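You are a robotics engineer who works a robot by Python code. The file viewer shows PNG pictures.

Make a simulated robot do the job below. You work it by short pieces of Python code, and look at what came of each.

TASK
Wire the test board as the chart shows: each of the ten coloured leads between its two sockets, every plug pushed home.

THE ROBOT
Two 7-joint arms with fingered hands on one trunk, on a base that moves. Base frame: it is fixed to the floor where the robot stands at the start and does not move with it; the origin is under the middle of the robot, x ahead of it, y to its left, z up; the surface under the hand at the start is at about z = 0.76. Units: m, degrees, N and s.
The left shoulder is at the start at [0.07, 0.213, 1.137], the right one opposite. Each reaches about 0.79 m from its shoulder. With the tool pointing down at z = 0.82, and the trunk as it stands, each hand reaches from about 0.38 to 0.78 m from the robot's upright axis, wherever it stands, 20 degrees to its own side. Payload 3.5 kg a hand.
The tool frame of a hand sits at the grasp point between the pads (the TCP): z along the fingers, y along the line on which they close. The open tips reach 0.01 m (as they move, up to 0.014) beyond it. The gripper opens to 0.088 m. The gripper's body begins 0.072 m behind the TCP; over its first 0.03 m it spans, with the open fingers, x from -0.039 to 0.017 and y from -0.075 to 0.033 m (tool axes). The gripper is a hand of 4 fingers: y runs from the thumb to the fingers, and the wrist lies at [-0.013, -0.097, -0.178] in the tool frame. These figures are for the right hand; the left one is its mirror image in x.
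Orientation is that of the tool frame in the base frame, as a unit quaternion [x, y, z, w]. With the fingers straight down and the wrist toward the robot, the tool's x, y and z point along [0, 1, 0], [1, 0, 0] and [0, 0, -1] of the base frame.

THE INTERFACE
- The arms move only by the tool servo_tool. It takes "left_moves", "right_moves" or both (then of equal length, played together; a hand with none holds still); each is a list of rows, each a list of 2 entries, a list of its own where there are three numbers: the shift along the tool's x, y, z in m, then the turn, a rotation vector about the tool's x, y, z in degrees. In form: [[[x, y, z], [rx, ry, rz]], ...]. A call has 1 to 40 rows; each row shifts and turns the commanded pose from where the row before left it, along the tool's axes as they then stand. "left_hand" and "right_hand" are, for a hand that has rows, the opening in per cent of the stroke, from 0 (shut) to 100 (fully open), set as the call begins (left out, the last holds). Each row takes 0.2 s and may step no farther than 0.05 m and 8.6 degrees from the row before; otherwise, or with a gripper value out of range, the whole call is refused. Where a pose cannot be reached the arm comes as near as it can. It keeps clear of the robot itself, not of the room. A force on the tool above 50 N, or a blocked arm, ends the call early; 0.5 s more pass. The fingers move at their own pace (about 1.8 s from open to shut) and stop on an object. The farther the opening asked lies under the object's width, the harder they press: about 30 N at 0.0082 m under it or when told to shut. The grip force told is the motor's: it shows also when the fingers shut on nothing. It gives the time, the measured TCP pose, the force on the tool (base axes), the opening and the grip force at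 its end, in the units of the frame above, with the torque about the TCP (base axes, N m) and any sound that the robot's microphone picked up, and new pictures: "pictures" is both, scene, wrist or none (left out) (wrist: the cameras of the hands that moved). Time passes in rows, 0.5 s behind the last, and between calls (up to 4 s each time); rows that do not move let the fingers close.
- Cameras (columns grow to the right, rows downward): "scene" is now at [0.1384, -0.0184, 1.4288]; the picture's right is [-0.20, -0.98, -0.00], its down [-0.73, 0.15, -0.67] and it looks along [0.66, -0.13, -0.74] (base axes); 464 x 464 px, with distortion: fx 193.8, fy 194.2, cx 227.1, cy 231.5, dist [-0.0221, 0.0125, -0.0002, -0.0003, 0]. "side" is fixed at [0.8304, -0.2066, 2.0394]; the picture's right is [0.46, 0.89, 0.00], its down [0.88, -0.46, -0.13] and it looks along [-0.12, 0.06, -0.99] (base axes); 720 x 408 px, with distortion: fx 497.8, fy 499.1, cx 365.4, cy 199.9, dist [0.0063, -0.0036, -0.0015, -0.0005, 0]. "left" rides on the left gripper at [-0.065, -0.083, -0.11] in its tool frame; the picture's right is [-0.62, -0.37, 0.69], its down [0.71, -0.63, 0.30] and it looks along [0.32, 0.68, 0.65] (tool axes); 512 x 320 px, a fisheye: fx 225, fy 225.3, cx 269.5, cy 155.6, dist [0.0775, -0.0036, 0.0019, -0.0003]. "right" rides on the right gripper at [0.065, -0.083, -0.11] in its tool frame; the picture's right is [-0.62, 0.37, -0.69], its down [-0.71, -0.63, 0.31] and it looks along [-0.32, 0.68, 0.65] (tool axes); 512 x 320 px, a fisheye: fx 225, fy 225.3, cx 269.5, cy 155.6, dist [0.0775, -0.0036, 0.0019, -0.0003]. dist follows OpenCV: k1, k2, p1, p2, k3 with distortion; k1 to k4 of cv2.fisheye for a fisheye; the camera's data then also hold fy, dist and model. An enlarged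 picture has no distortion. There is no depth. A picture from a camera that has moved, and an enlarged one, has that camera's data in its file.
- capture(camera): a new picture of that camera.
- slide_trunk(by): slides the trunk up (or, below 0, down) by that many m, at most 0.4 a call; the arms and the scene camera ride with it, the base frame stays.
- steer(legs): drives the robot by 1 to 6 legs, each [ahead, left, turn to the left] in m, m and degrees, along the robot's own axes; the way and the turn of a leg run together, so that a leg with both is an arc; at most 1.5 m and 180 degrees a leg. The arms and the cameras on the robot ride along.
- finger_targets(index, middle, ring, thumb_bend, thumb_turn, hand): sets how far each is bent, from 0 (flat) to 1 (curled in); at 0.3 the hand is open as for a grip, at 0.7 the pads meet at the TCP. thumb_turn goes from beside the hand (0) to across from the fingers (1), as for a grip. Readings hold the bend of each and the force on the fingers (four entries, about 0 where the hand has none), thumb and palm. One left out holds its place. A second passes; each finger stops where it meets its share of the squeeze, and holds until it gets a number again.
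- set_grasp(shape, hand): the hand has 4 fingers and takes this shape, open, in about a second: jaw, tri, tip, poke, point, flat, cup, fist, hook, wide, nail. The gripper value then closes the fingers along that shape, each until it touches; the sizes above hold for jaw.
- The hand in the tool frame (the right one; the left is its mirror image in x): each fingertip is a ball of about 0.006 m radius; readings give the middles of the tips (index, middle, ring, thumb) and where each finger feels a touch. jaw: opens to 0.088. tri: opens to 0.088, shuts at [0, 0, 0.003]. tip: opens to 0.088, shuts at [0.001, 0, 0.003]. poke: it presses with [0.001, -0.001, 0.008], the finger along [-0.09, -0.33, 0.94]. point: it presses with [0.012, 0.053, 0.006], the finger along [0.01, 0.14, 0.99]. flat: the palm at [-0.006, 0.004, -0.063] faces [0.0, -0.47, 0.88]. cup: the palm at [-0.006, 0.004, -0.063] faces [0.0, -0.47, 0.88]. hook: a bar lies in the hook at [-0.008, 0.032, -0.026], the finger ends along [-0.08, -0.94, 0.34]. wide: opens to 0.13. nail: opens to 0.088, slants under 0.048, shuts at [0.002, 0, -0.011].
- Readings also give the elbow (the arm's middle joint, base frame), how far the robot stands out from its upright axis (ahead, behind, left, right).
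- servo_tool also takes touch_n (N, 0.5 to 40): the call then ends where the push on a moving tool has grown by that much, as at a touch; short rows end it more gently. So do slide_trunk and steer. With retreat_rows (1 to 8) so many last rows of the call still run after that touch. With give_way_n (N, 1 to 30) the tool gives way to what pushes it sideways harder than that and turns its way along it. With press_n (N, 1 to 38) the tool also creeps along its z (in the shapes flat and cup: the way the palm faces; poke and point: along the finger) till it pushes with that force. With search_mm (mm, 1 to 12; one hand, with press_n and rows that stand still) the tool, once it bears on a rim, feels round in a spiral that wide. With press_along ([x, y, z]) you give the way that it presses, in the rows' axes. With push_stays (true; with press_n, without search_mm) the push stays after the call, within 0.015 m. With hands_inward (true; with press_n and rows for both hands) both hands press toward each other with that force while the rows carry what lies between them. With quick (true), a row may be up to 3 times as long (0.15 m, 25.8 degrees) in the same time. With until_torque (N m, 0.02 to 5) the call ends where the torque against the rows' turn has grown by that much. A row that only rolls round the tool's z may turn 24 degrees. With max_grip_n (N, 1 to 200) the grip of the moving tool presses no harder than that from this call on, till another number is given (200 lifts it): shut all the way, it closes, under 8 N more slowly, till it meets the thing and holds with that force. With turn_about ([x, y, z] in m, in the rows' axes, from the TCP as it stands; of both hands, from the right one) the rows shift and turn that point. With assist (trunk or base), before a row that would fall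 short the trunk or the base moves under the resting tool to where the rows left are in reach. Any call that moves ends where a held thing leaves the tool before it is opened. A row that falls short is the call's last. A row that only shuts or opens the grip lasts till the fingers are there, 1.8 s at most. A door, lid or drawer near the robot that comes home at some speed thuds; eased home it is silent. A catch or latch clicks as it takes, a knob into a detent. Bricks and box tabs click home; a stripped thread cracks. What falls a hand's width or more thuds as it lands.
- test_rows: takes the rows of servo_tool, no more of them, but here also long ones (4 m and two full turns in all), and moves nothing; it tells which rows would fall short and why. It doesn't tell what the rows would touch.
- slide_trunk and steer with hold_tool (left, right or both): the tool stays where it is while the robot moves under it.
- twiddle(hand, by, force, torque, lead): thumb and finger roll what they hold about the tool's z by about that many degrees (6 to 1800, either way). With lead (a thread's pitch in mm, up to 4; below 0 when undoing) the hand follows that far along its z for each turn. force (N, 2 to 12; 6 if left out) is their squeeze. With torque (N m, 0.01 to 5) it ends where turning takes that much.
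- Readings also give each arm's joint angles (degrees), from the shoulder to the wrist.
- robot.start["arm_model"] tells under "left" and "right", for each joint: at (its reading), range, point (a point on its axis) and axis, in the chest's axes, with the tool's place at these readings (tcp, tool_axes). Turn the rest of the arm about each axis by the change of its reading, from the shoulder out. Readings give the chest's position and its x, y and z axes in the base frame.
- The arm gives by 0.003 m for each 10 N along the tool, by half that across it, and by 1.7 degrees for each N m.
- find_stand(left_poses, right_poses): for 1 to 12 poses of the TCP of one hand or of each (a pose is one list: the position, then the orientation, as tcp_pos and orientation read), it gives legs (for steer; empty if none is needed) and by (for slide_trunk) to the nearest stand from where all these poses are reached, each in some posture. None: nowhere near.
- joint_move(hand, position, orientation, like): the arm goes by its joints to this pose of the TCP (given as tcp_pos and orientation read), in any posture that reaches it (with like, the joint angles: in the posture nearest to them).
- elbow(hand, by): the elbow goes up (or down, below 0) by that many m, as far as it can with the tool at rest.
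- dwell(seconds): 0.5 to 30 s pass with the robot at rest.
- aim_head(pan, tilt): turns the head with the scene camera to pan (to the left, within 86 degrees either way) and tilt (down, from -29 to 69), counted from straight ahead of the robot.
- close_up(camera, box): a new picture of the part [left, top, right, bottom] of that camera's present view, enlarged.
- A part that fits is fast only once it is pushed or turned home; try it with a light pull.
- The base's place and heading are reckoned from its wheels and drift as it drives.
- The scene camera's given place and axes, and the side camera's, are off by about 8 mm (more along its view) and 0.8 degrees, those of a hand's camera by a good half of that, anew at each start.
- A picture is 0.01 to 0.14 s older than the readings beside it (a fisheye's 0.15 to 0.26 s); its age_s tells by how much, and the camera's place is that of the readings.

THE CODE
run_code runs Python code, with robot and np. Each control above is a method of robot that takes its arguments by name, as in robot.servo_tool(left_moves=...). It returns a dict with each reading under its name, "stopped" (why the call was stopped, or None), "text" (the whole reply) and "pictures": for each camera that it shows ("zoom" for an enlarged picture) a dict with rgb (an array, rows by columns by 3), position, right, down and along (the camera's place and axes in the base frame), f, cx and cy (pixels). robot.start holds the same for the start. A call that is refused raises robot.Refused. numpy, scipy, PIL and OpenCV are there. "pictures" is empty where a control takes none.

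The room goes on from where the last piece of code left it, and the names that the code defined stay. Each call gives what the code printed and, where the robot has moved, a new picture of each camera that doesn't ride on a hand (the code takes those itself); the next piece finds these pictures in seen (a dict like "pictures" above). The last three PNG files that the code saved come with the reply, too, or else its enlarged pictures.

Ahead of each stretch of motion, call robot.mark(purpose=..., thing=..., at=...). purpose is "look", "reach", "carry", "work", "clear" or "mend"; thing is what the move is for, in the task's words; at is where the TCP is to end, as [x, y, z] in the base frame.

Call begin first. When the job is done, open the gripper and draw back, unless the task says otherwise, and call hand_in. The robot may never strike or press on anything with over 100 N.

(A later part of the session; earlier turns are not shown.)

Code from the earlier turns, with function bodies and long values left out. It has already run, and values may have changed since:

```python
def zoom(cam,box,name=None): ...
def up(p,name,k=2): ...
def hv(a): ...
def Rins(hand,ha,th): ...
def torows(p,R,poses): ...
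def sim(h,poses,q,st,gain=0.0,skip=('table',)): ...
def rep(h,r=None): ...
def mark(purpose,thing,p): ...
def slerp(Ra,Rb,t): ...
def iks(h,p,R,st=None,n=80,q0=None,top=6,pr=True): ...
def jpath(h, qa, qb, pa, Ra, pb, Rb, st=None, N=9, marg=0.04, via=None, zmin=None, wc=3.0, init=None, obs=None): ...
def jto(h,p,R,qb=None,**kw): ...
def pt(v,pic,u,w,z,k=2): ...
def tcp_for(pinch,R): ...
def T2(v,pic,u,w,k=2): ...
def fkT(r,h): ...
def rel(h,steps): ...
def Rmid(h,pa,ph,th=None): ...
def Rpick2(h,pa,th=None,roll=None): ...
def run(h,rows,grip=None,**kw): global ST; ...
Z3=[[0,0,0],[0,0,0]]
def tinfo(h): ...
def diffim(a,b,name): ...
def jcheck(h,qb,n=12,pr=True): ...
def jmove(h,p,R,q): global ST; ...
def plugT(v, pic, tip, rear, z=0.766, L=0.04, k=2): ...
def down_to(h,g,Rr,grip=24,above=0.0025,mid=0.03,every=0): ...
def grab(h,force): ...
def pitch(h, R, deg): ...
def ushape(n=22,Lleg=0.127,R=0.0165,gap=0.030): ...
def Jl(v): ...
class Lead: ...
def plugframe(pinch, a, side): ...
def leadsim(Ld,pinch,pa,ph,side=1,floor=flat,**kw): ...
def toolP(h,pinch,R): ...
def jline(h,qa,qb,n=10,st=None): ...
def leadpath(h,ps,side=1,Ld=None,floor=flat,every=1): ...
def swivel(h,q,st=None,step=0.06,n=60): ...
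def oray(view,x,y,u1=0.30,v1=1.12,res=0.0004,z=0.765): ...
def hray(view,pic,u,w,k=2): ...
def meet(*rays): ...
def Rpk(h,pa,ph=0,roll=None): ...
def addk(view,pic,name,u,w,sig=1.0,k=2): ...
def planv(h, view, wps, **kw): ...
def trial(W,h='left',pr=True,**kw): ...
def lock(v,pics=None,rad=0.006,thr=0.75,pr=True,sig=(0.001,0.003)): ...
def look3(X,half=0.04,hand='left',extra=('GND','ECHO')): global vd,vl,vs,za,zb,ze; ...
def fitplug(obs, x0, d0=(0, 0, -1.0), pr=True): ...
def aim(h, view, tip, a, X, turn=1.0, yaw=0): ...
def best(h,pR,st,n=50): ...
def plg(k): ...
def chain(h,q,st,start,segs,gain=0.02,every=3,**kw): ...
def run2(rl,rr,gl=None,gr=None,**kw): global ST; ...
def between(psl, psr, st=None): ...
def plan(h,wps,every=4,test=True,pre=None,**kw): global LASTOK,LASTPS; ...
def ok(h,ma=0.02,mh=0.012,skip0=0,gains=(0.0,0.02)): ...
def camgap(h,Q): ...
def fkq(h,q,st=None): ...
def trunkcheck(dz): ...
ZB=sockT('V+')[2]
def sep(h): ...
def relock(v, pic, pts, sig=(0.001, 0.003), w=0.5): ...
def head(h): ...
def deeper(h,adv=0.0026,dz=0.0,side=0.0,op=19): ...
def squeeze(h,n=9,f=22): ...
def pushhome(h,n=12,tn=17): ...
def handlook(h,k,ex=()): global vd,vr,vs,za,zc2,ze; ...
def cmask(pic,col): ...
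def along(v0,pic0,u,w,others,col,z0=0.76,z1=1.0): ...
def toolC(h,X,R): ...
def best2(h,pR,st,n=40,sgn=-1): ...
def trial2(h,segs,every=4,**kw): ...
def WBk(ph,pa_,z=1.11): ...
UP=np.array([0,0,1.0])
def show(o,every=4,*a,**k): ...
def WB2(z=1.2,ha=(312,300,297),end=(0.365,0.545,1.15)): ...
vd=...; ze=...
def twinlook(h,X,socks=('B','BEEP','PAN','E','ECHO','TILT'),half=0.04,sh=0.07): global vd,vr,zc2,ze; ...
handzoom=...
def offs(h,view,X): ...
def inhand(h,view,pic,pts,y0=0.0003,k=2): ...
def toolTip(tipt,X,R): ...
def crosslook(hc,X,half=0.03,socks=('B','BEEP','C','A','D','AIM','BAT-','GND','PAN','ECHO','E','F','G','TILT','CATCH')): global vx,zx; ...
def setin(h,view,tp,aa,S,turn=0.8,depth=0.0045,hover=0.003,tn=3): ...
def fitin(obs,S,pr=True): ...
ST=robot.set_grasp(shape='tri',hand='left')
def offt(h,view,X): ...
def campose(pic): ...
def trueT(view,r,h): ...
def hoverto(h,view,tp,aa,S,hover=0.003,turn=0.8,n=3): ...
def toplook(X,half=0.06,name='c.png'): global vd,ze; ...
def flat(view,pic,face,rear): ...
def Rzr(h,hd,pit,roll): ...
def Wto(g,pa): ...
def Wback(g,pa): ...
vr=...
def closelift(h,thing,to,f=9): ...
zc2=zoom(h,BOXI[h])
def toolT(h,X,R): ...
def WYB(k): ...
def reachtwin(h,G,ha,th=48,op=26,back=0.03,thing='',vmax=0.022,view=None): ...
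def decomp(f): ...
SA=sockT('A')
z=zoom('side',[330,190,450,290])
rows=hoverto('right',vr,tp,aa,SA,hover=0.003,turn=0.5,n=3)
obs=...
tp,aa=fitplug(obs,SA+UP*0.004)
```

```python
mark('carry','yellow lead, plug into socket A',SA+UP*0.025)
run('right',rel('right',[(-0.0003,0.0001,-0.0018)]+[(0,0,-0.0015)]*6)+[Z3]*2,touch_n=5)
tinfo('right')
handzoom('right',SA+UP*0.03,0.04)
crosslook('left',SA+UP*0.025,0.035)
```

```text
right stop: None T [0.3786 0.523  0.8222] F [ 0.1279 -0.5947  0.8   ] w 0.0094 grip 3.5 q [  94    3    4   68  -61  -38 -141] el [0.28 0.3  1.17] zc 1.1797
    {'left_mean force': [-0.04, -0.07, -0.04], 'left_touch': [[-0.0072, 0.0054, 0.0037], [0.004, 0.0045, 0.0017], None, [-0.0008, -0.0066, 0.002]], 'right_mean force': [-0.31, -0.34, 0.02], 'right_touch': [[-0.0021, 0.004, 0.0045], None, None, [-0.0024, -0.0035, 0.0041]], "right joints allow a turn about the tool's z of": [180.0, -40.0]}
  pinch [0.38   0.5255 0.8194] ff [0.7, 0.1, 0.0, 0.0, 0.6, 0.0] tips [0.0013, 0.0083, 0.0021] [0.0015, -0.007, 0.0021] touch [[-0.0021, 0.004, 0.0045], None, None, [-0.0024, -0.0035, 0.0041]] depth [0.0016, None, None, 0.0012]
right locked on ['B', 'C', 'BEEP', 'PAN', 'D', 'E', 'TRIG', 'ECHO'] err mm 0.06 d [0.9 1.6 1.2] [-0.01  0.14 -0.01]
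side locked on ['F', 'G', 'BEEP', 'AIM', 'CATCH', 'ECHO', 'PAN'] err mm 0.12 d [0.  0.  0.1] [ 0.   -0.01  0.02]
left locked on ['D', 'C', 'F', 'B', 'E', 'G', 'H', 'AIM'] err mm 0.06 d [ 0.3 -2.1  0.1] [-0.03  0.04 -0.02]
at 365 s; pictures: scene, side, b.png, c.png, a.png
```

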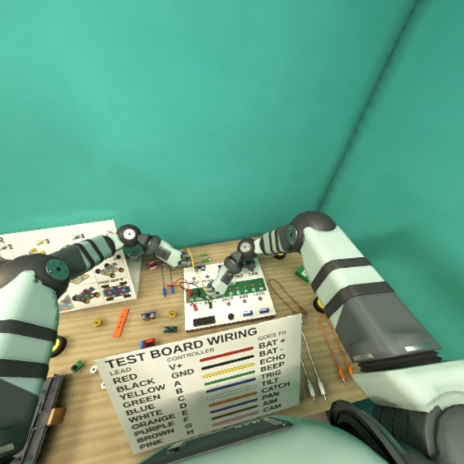

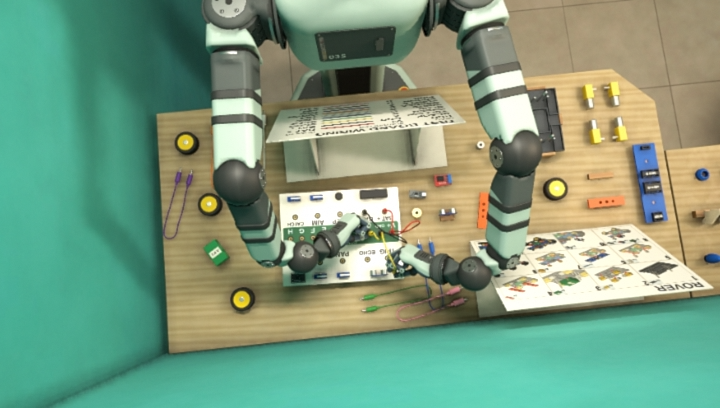

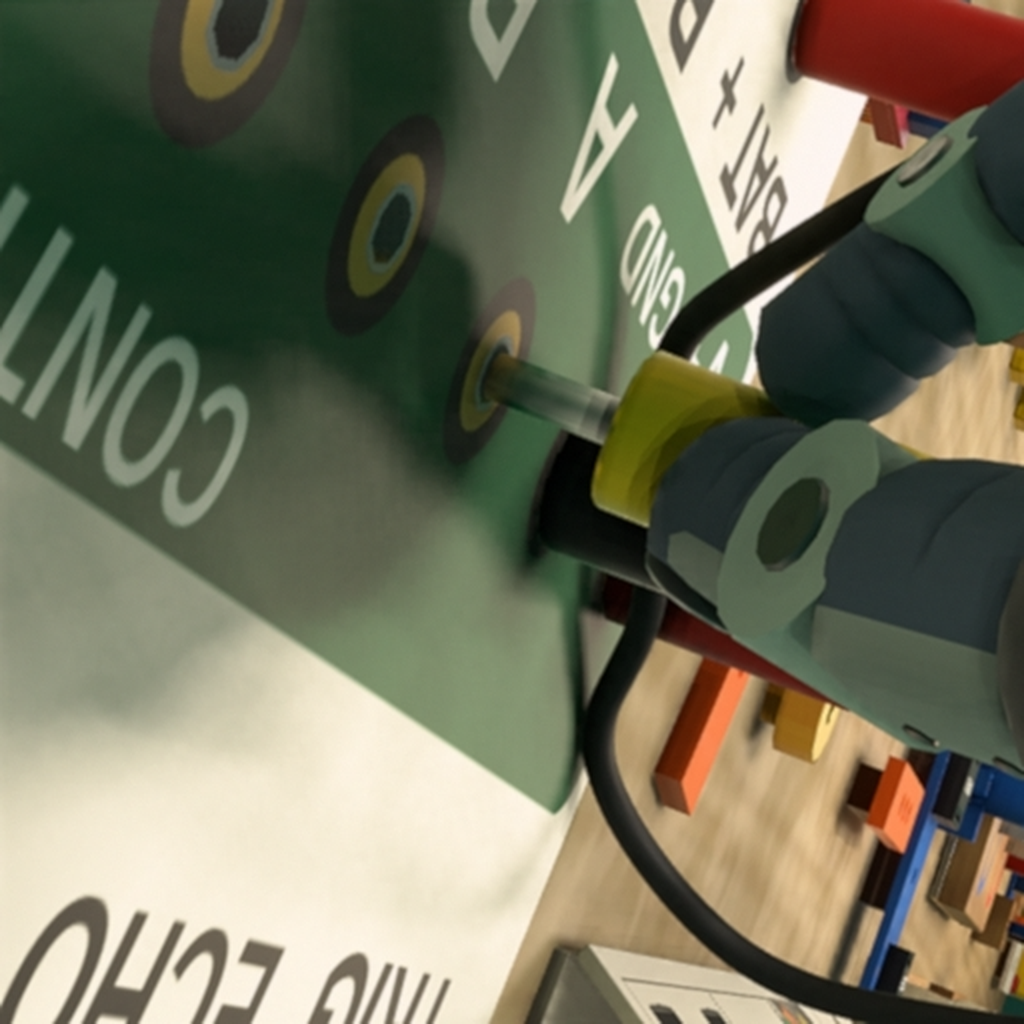

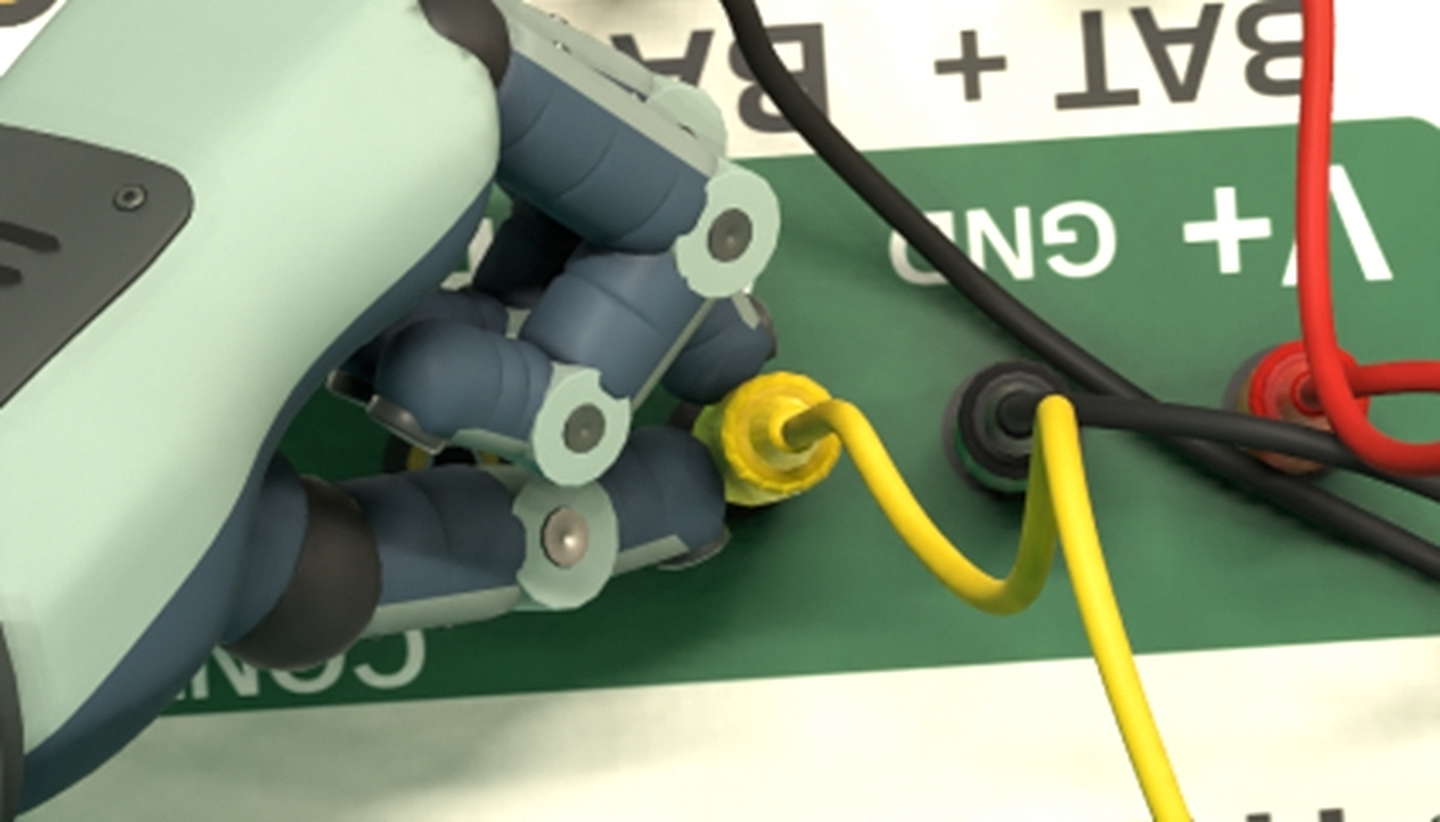

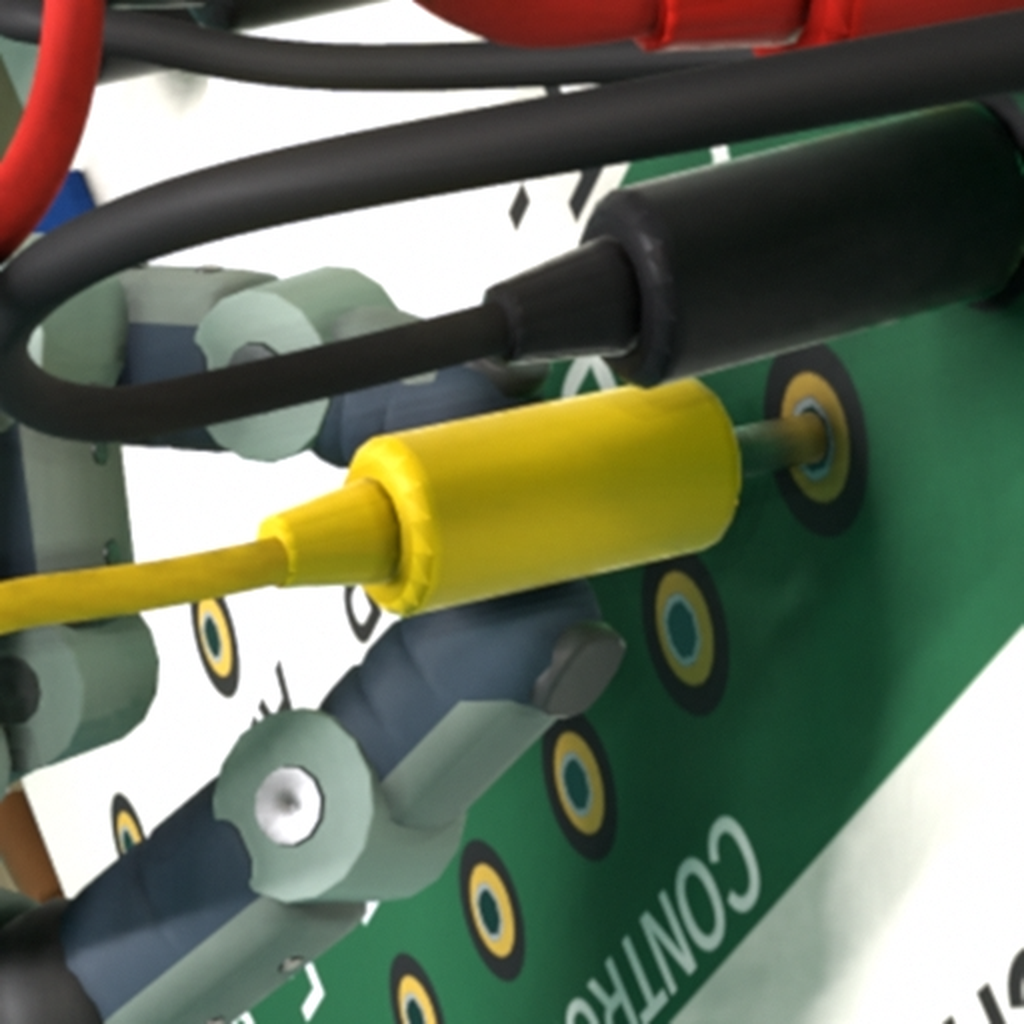

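```python
obs=[(vr,zc2,'face',625,428),(vx,zx,'face',708,462),(vx,zx,'rear',395,524),(vx,zx,'boot',270,552),(vd,ze,'rear',778,432),(vd,ze,'boot',790,430)]
tp,aa=fitin(obs,SA)
for s in (0.024,0.028,0.031): offs('right',vr,tp-aa*s)
print(ST['right_fingertips'])
```

```text
depth 3.2 mm tilt 6.3 top leans to 81  mouth off [0.2 0.4] res 0.77
tipcentre [0.3814 0.5263 0.8202] off fwd 5.5 left 0.6 up -1.9
tipcentre [0.3814 0.5263 0.8202] off fwd 5.9 left 0.7 up 2.1
tipcentre [0.3814 0.5263 0.8202] off fwd 6.2 left 0.8 up 5.0
[[0.0013, 0.0083, 0.0021], [-0.0064, -0.0026, -0.0447], [-0.0203, -0.0052, -0.0513], [0.0015, -0.007, 0.0021]]
at 365 s; pictures: none, as the robot has not moved
```

```python
mark('mend','yellow plug in socket A',SA+UP*0.05)
b=-hv(68)
run('right',[Z3]*3+rel('right',[b*0.003+UP*0.004,b*0.003+UP*0.010,b*0.001+UP*0.012]),grip=24)
ST=robot.set_grasp(shape='tri',hand='right'); rep('right')
handzoom('right',SA+UP*0.03,0.05)
crosslook('left',SA+UP*0.025,0.035)
```

```text
right stop: None T [0.3779 0.5164 0.8482] F [-0.4281 -0.277   0.2   ] w 0.0194 grip 0.1 q [  99    4    3   73  -62  -38 -141] el [0.28 0.3  1.2 ] zc 1.1797
    {'left_touch': [[-0.0069, 0.0049, 0.0046], [0.0045, 0.0047, 0.0025], None, [-0.0012, -0.0059, 0.0021]], "right joints allow a turn about the tool's z of": [180.0, -40.0]}
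right stop: None T [0.3792 0.5173 0.8484] F [1.9776 2.6114 0.2   ] w 0.0844 grip 0.1 q [  99    4    3   73  -62  -38 -141] el [0.28 0.3  1.2 ] zc 1.1797
    {'left_touch': [[-0.0066, 0.0049, 0.0039], [0.0038, 0.0054, 0.0018], None, [-0.0004, -0.0064, 0.0014]]}
right locked on ['B', 'C', 'BEEP', 'PAN', 'D', 'E', 'TRIG', 'ECHO'] err mm 0.08 d [2.4 1.8 0.7] [ 0.02  0.19 -0.01]
side locked on ['B', 'G', 'H', 'AIM', 'CATCH', 'ECHO', 'PAN', 'TILT'] err mm 0.09 d [0.  0.  0.1] [ 0.   -0.    0.05]
left locked on ['B', 'D', 'E', 'F', 'C', 'G', 'AIM', 'CATCH'] err mm 0.06 d [ 0.3 -2.8 -0.5] [-0.07  0.09 -0.09]
at 368 s; pictures: scene, side, b.png, c.png, a.png
```

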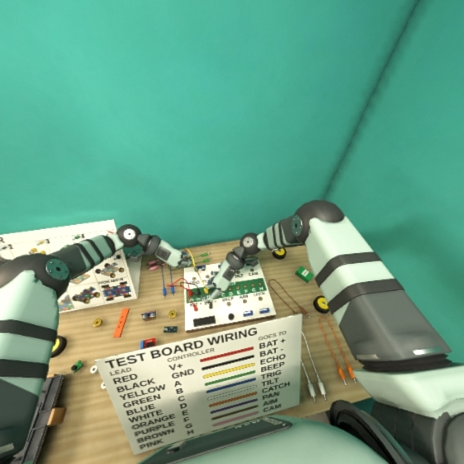

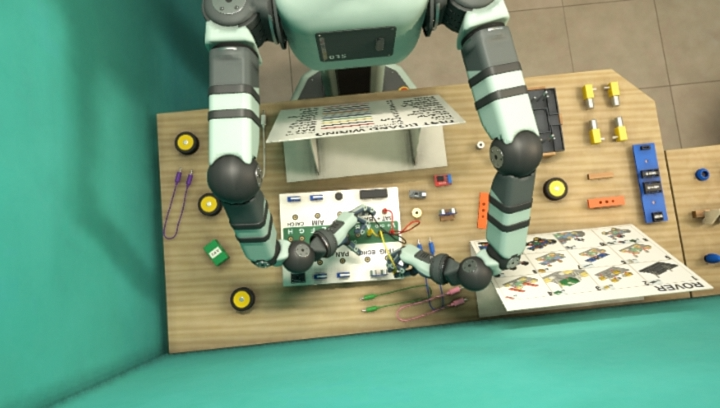

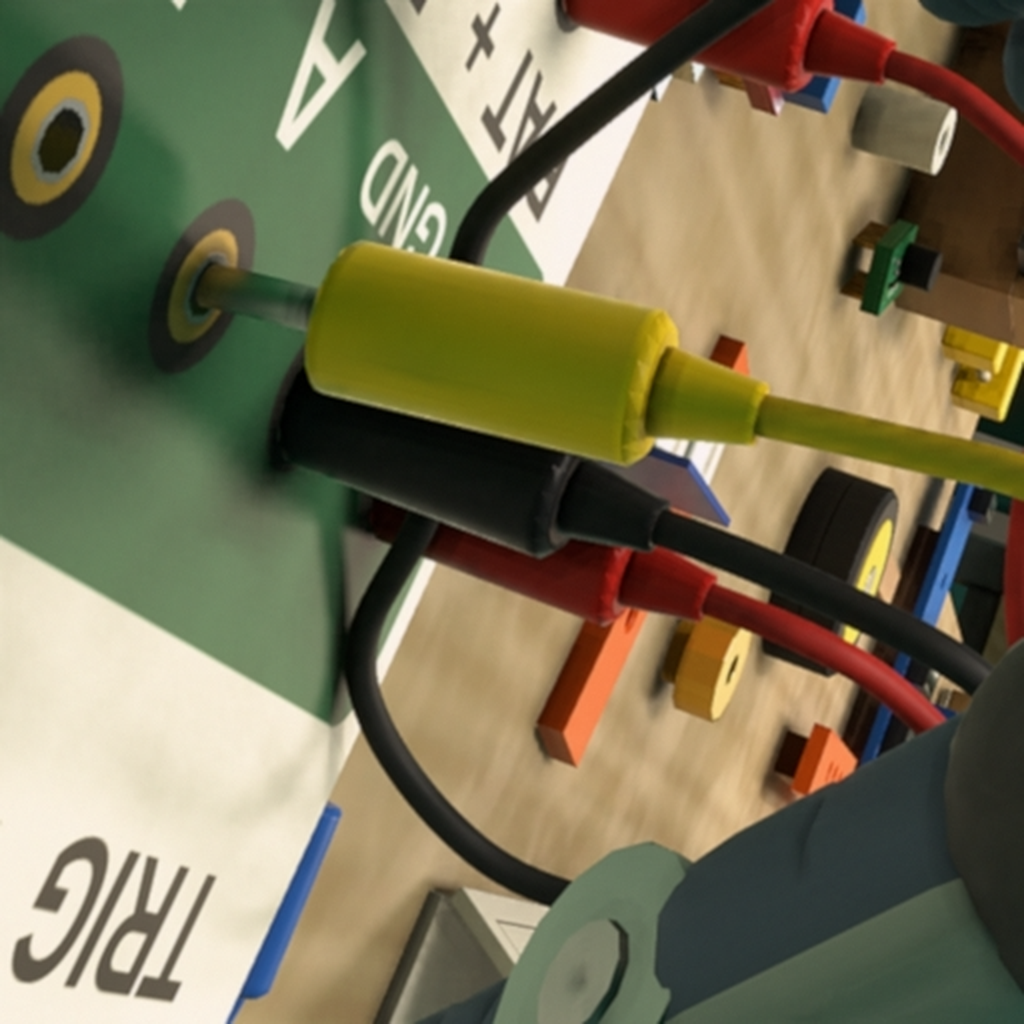

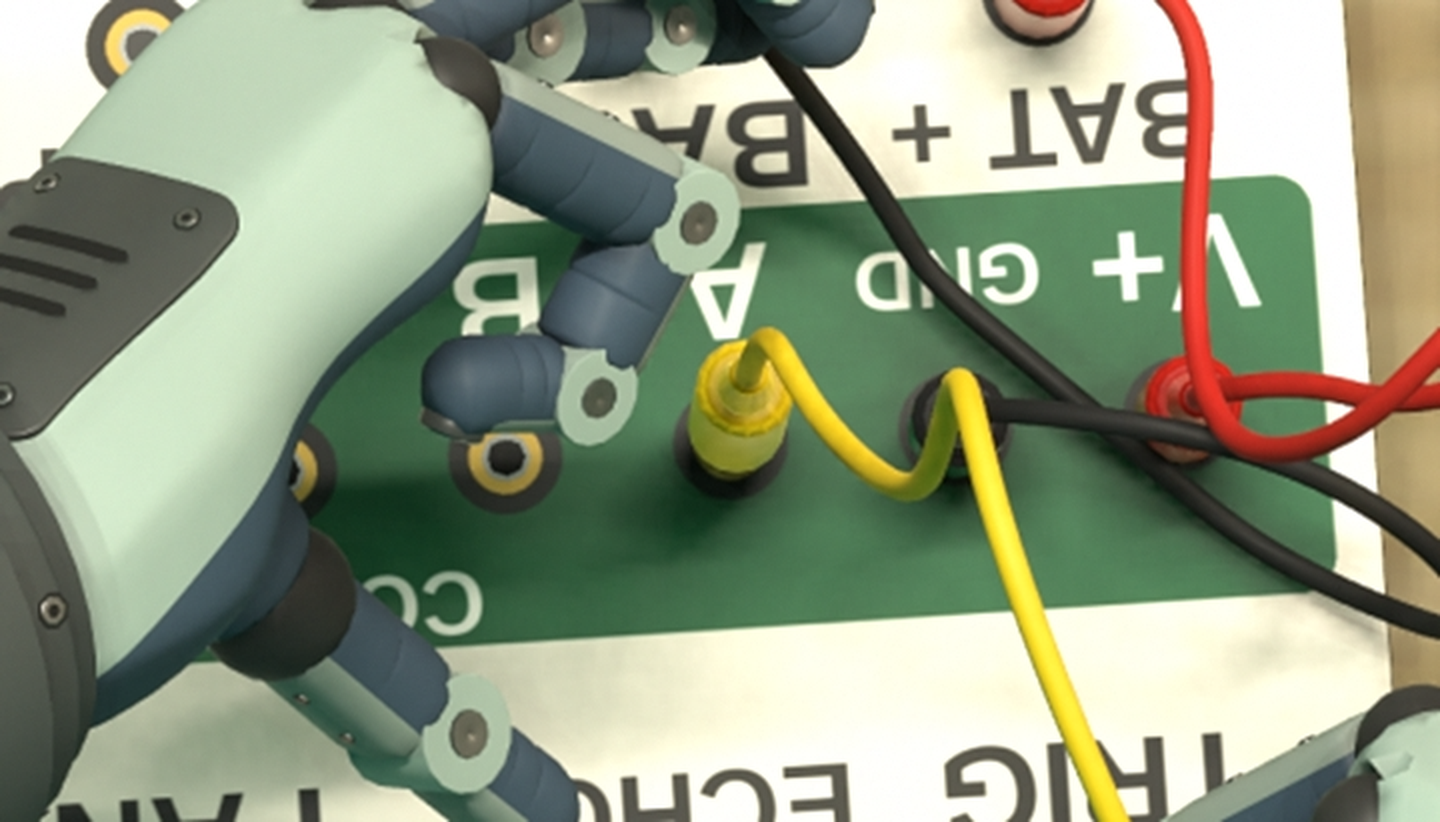

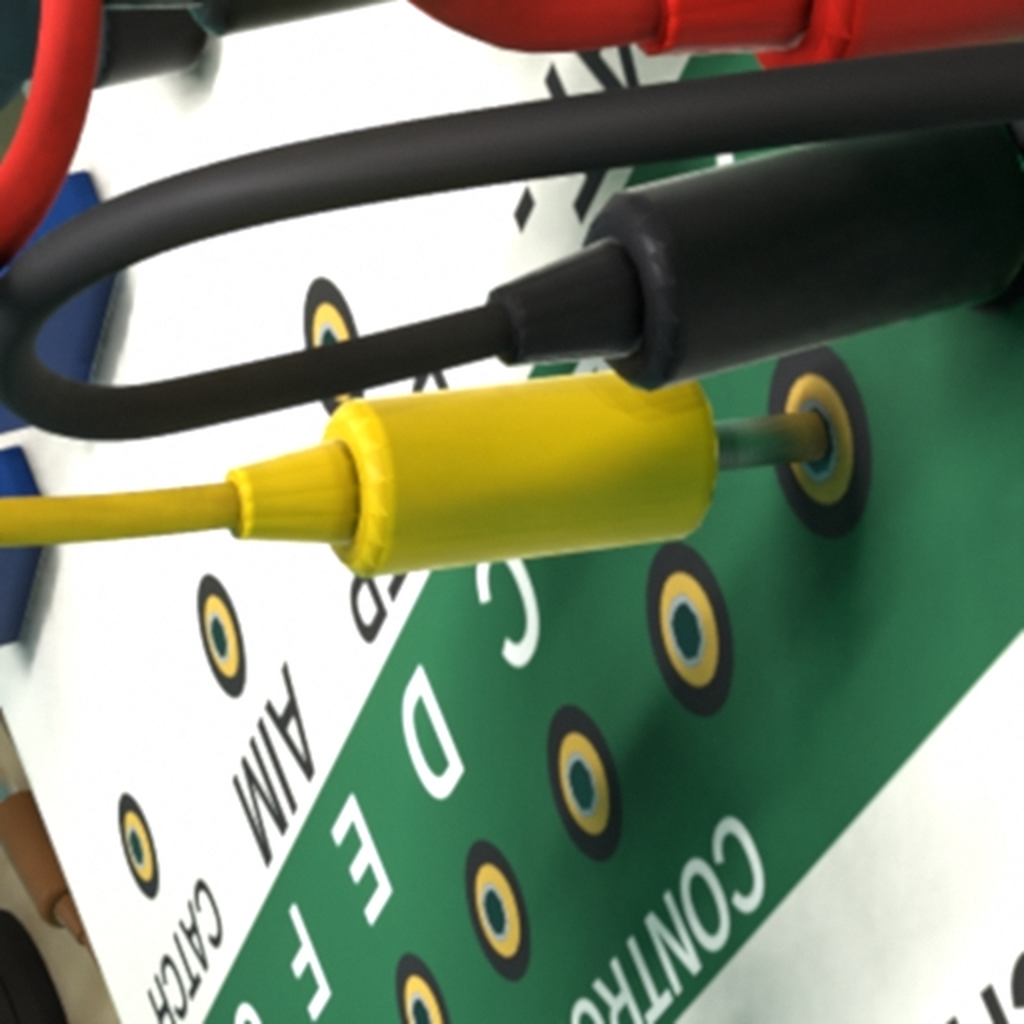

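```python
obs=[(vr,zc2,'face',345,318),(vr,zc2,'rear',650,388),(vr,zc2,'boot',760,413),(vx,zx,'face',688,452),(vx,zx,'rear',360,487),(vx,zx,'boot',236,505),(vd,ze,'rear',742,389),(vd,ze,'boot',745,378)]
tp,aa=fitin(obs,SA)
G=tp-aa*0.030
d=offt('right',vr,G)
R=Rins('right',68,45)
W=[toolT('right',G-hv(68)*0.008+UP*0.014,R),toolT('right',G,R)]
rows=planv('right',vr,W,every=0,vmax=0.008)
print(len(rows))
```

```text
depth 2.6 mm tilt 7.0 top leans to 162  mouth off [0.  0.3] res 0.55
tricentre [0.3812 0.522  0.8467] off fwd 7.0 left 5.0 up -22.0
gain 0.0 arm 0.083 chart @5 hand 0.005 plugs @5 maxerr 0.000 end q [  94    2    4   68  -60  -37 -141]
gain 0.02 arm 0.087 chart @5 hand 0.005 plugs @5 maxerr 0.000 end q [  95    6   12   71  -51  -41 -147]
6 rows: every row is in reach
6
at 368 s; pictures: scene, side
```

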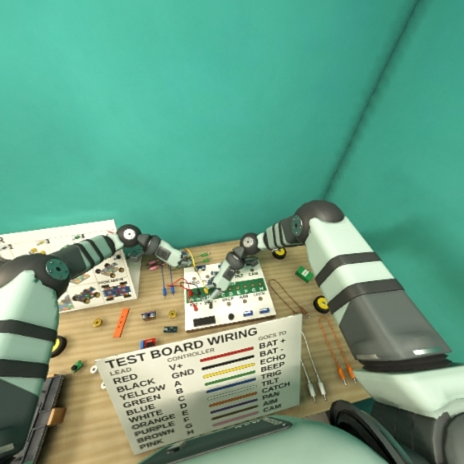

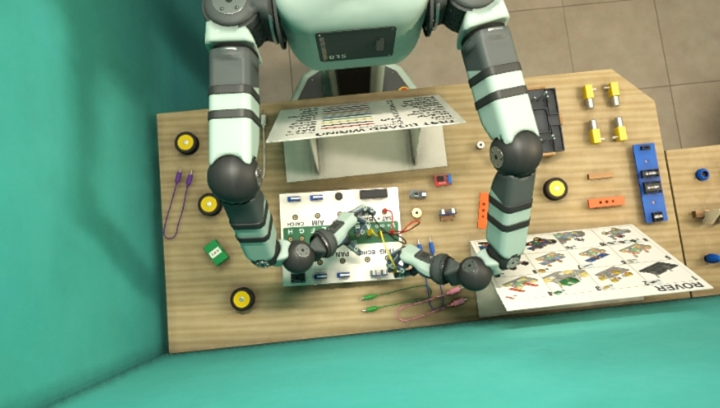

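```python
G=SA+UP*0.0275+hv(162)*0.0008
W=[toolT('right',G-hv(68)*0.007+UP*0.016,R),toolT('right',G,R)]
rows=planv('right',vr,W,every=0,vmax=0.006)
if ok('right',mh=0.003):
    mark('mend','yellow plug in socket A',G)
    run('right',[Z3]*2+rows+[Z3]*2,grip=30)
    handzoom('right',SA+UP*0.03,0.04)
    crosslook('left',SA+UP*0.025,0.035)
    offt('right',vr,G)
```

```text
gain 0.0 arm 0.082 chart @5 hand 0.005 plugs @5 maxerr 0.000 end q [  94    3    4   68  -61  -38 -141]
gain 0.02 arm 0.086 chart @5 hand 0.005 plugs @5 maxerr 0.000 end q [  95    7   12   71  -51  -42 -147]
6 rows: every row is in reach
right stop: None T [0.3762 0.524  0.8272] F [0.4281 0.277  0.8   ] w 0.026 grip 0.1 q [  96    2    3   70  -61  -37 -142] el [0.27 0.31 1.18] zc 1.1797
    {'left_mean force': [0.17, 0.34, 0.17], 'left_touch': [[-0.0067, 0.0049, 0.004], [0.0045, 0.0051, 0.0016], None, [-0.0014, -0.0056, 0.0019]], 'right_mean force': [0.58, 0.14, 0.46], "right joints allow a turn about the tool's z of": [180.0, -40.0]}
right locked on ['B', 'C', 'BEEP', 'PAN', 'D', 'E', 'TRIG', 'ECHO'] err mm 0.06 d [2.  0.5 1.7] [ 0.04  0.07 -0.  ]
side locked on ['F', 'BEEP', 'AIM', 'CATCH', 'ECHO', 'PAN', 'TILT'] err mm 0.16 d [0.  0.  0.1] [ 0.   -0.01  0.01]
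left locked on ['AIM', 'E', 'F', 'G', 'H', 'CATCH', 'B'] err mm 0.09 d [-0.3 -2.5 -0.2] [-0.05  0.07 -0.  ]
tricentre [0.379  0.5286 0.8254] off fwd 1.5 left -2.2 up -0.4
at 372 s; pictures: scene, side, b.png, c.png, a.png
```

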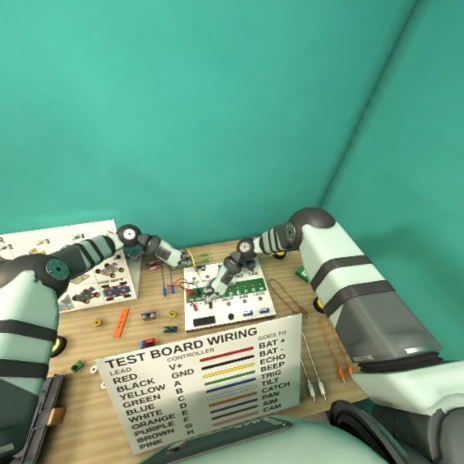

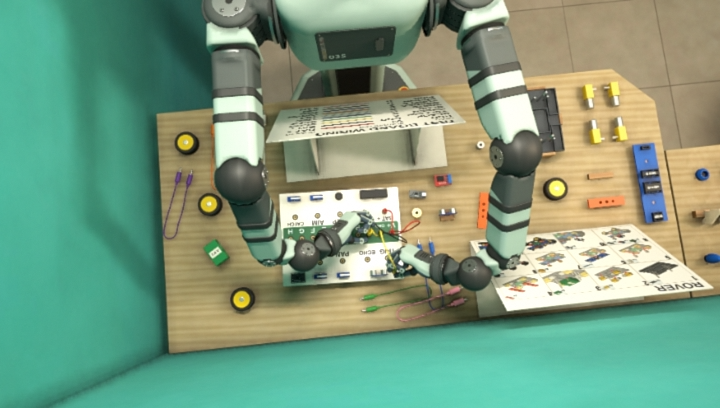

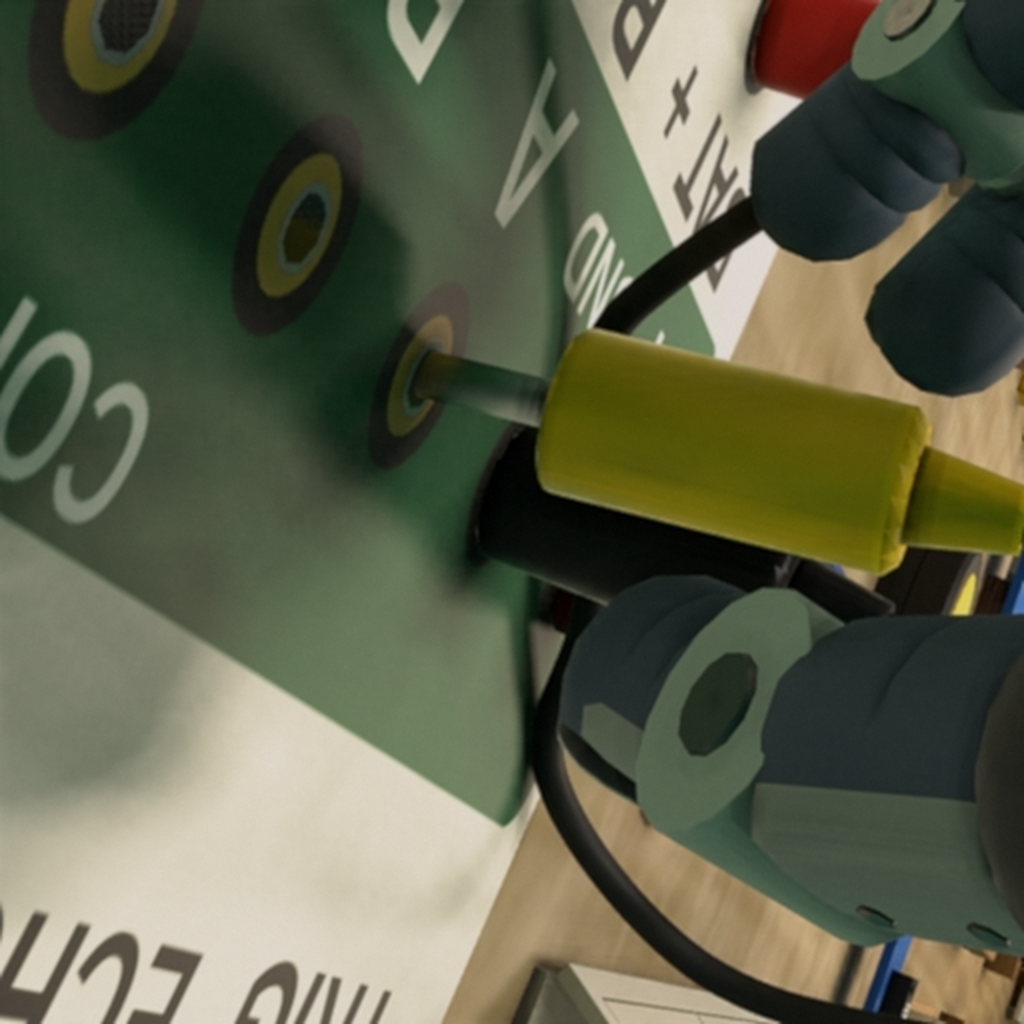

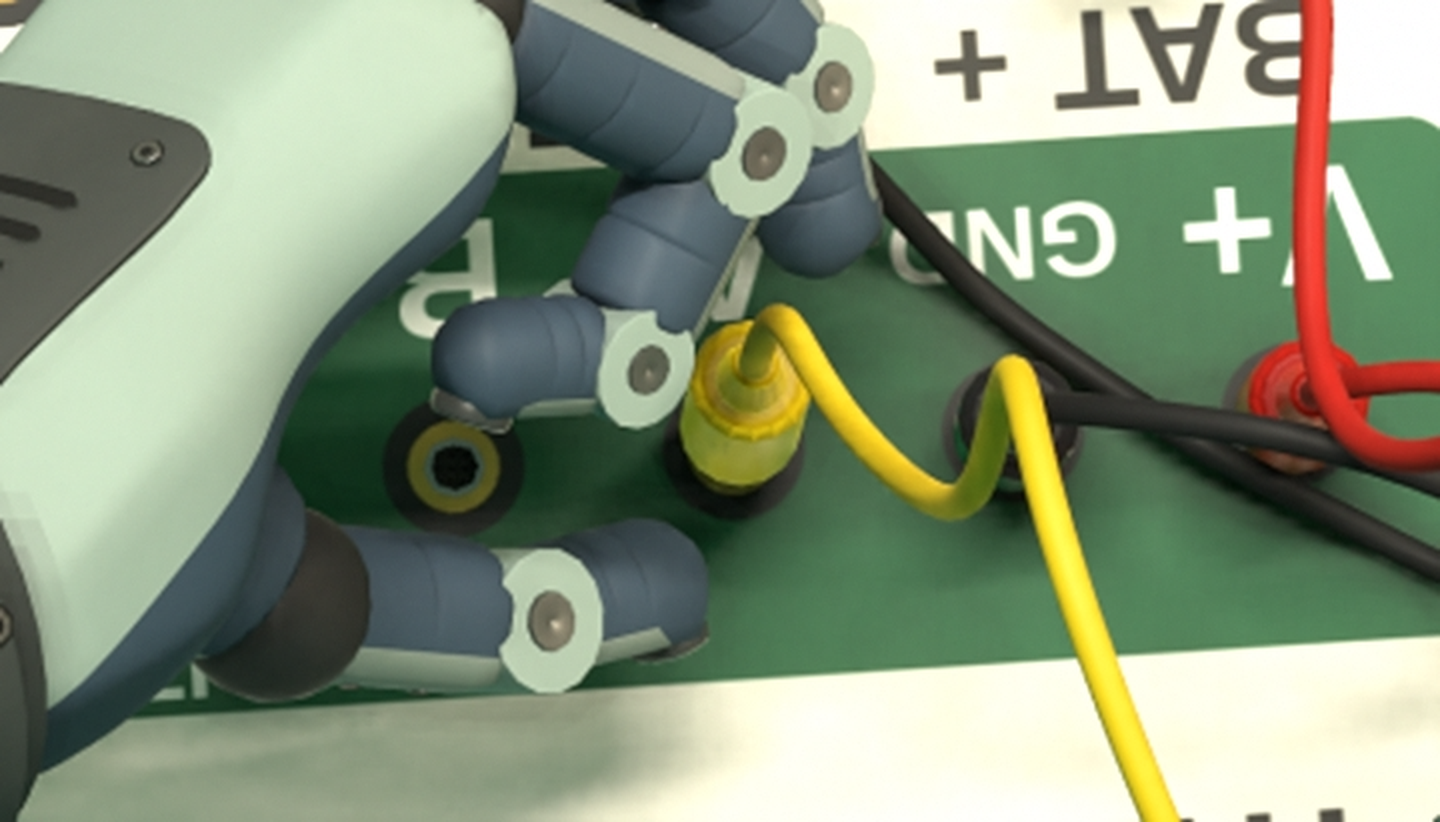

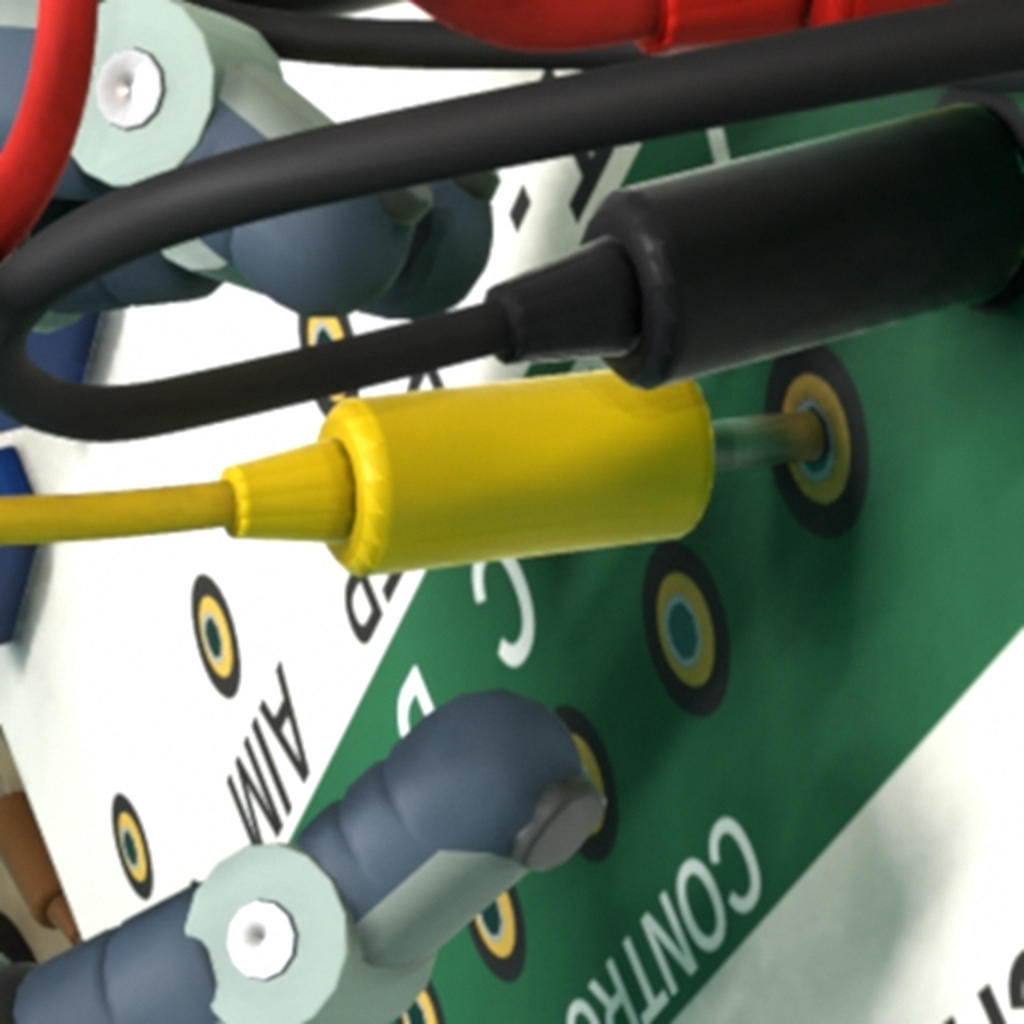

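```python
run('right',rel('right',[(0.0028,0.0005,0)])+[Z3]*6,grip=0,max_grip_n=10)
tinfo('right')
handzoom('right',SA+UP*0.03,0.04)
crosslook('left',SA+UP*0.025,0.035)
offt('right',vr,SA+UP*0.0275)
```

```text
right stop: None T [0.3808 0.5237 0.8263] F [-0.6159 -0.8892 -0.2   ] w 0.0027 grip 9.6 q [  95    2    4   69  -61  -38 -141] el [0.28 0.31 1.18] zc 1.1797
    {'left_mean force': [0.07, -0.15, -0.06], 'left_touch': [[-0.0065, 0.0051, 0.0041], [0.0042, 0.0053, 0.0023], None, [-0.0012, -0.0056, 0.002]], 'right_mean force': [-0.32, -0.08, 0.04], 'right_touch': [[0.0061, 0.0029, 0.0059], [-0.0071, 0.0055, 0.0032], None, [-0.001, -0.0055, 0.0031]], "right joints allow a turn about the tool's z of": [180.0, -40.0]}
  pinch [0.3822 0.5262 0.8235] ff [4.9, 4.8, 0.1, 0.0, 9.2, 0.0] tips [0.0079, 0.0065, 0.004] [-0.0008, -0.0092, 0.0028] touch [[0.0061, 0.0029, 0.0059], [-0.0071, 0.0055, 0.0032], None, [-0.001, -0.0055, 0.0031]] depth [0.0085, -0.0027, None, 0.0015]
right locked on ['B', 'BEEP', 'PAN', 'D', 'E', 'TRIG', 'ECHO'] err mm 0.06 d [3.1 0.8 0.5] [-0.02  0.18 -0.11]
side locked on ['F', 'G', 'BEEP', 'AIM', 'CATCH', 'ECHO', 'PAN'] err mm 0.07 d [0.  0.  0.1] [-0.   -0.01  0.01]
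left locked on ['C', 'E', 'D', 'F', 'G', 'H'] err mm 0.06 d [ 0.5 -1.5  0.5] [-0.06 -0.01 -0.03]
tricentre [0.3826 0.5281 0.8253] off fwd 0.7 left 0.5 up -0.2
at 373 s; pictures: scene, side, b.png, c.png, a.png
```

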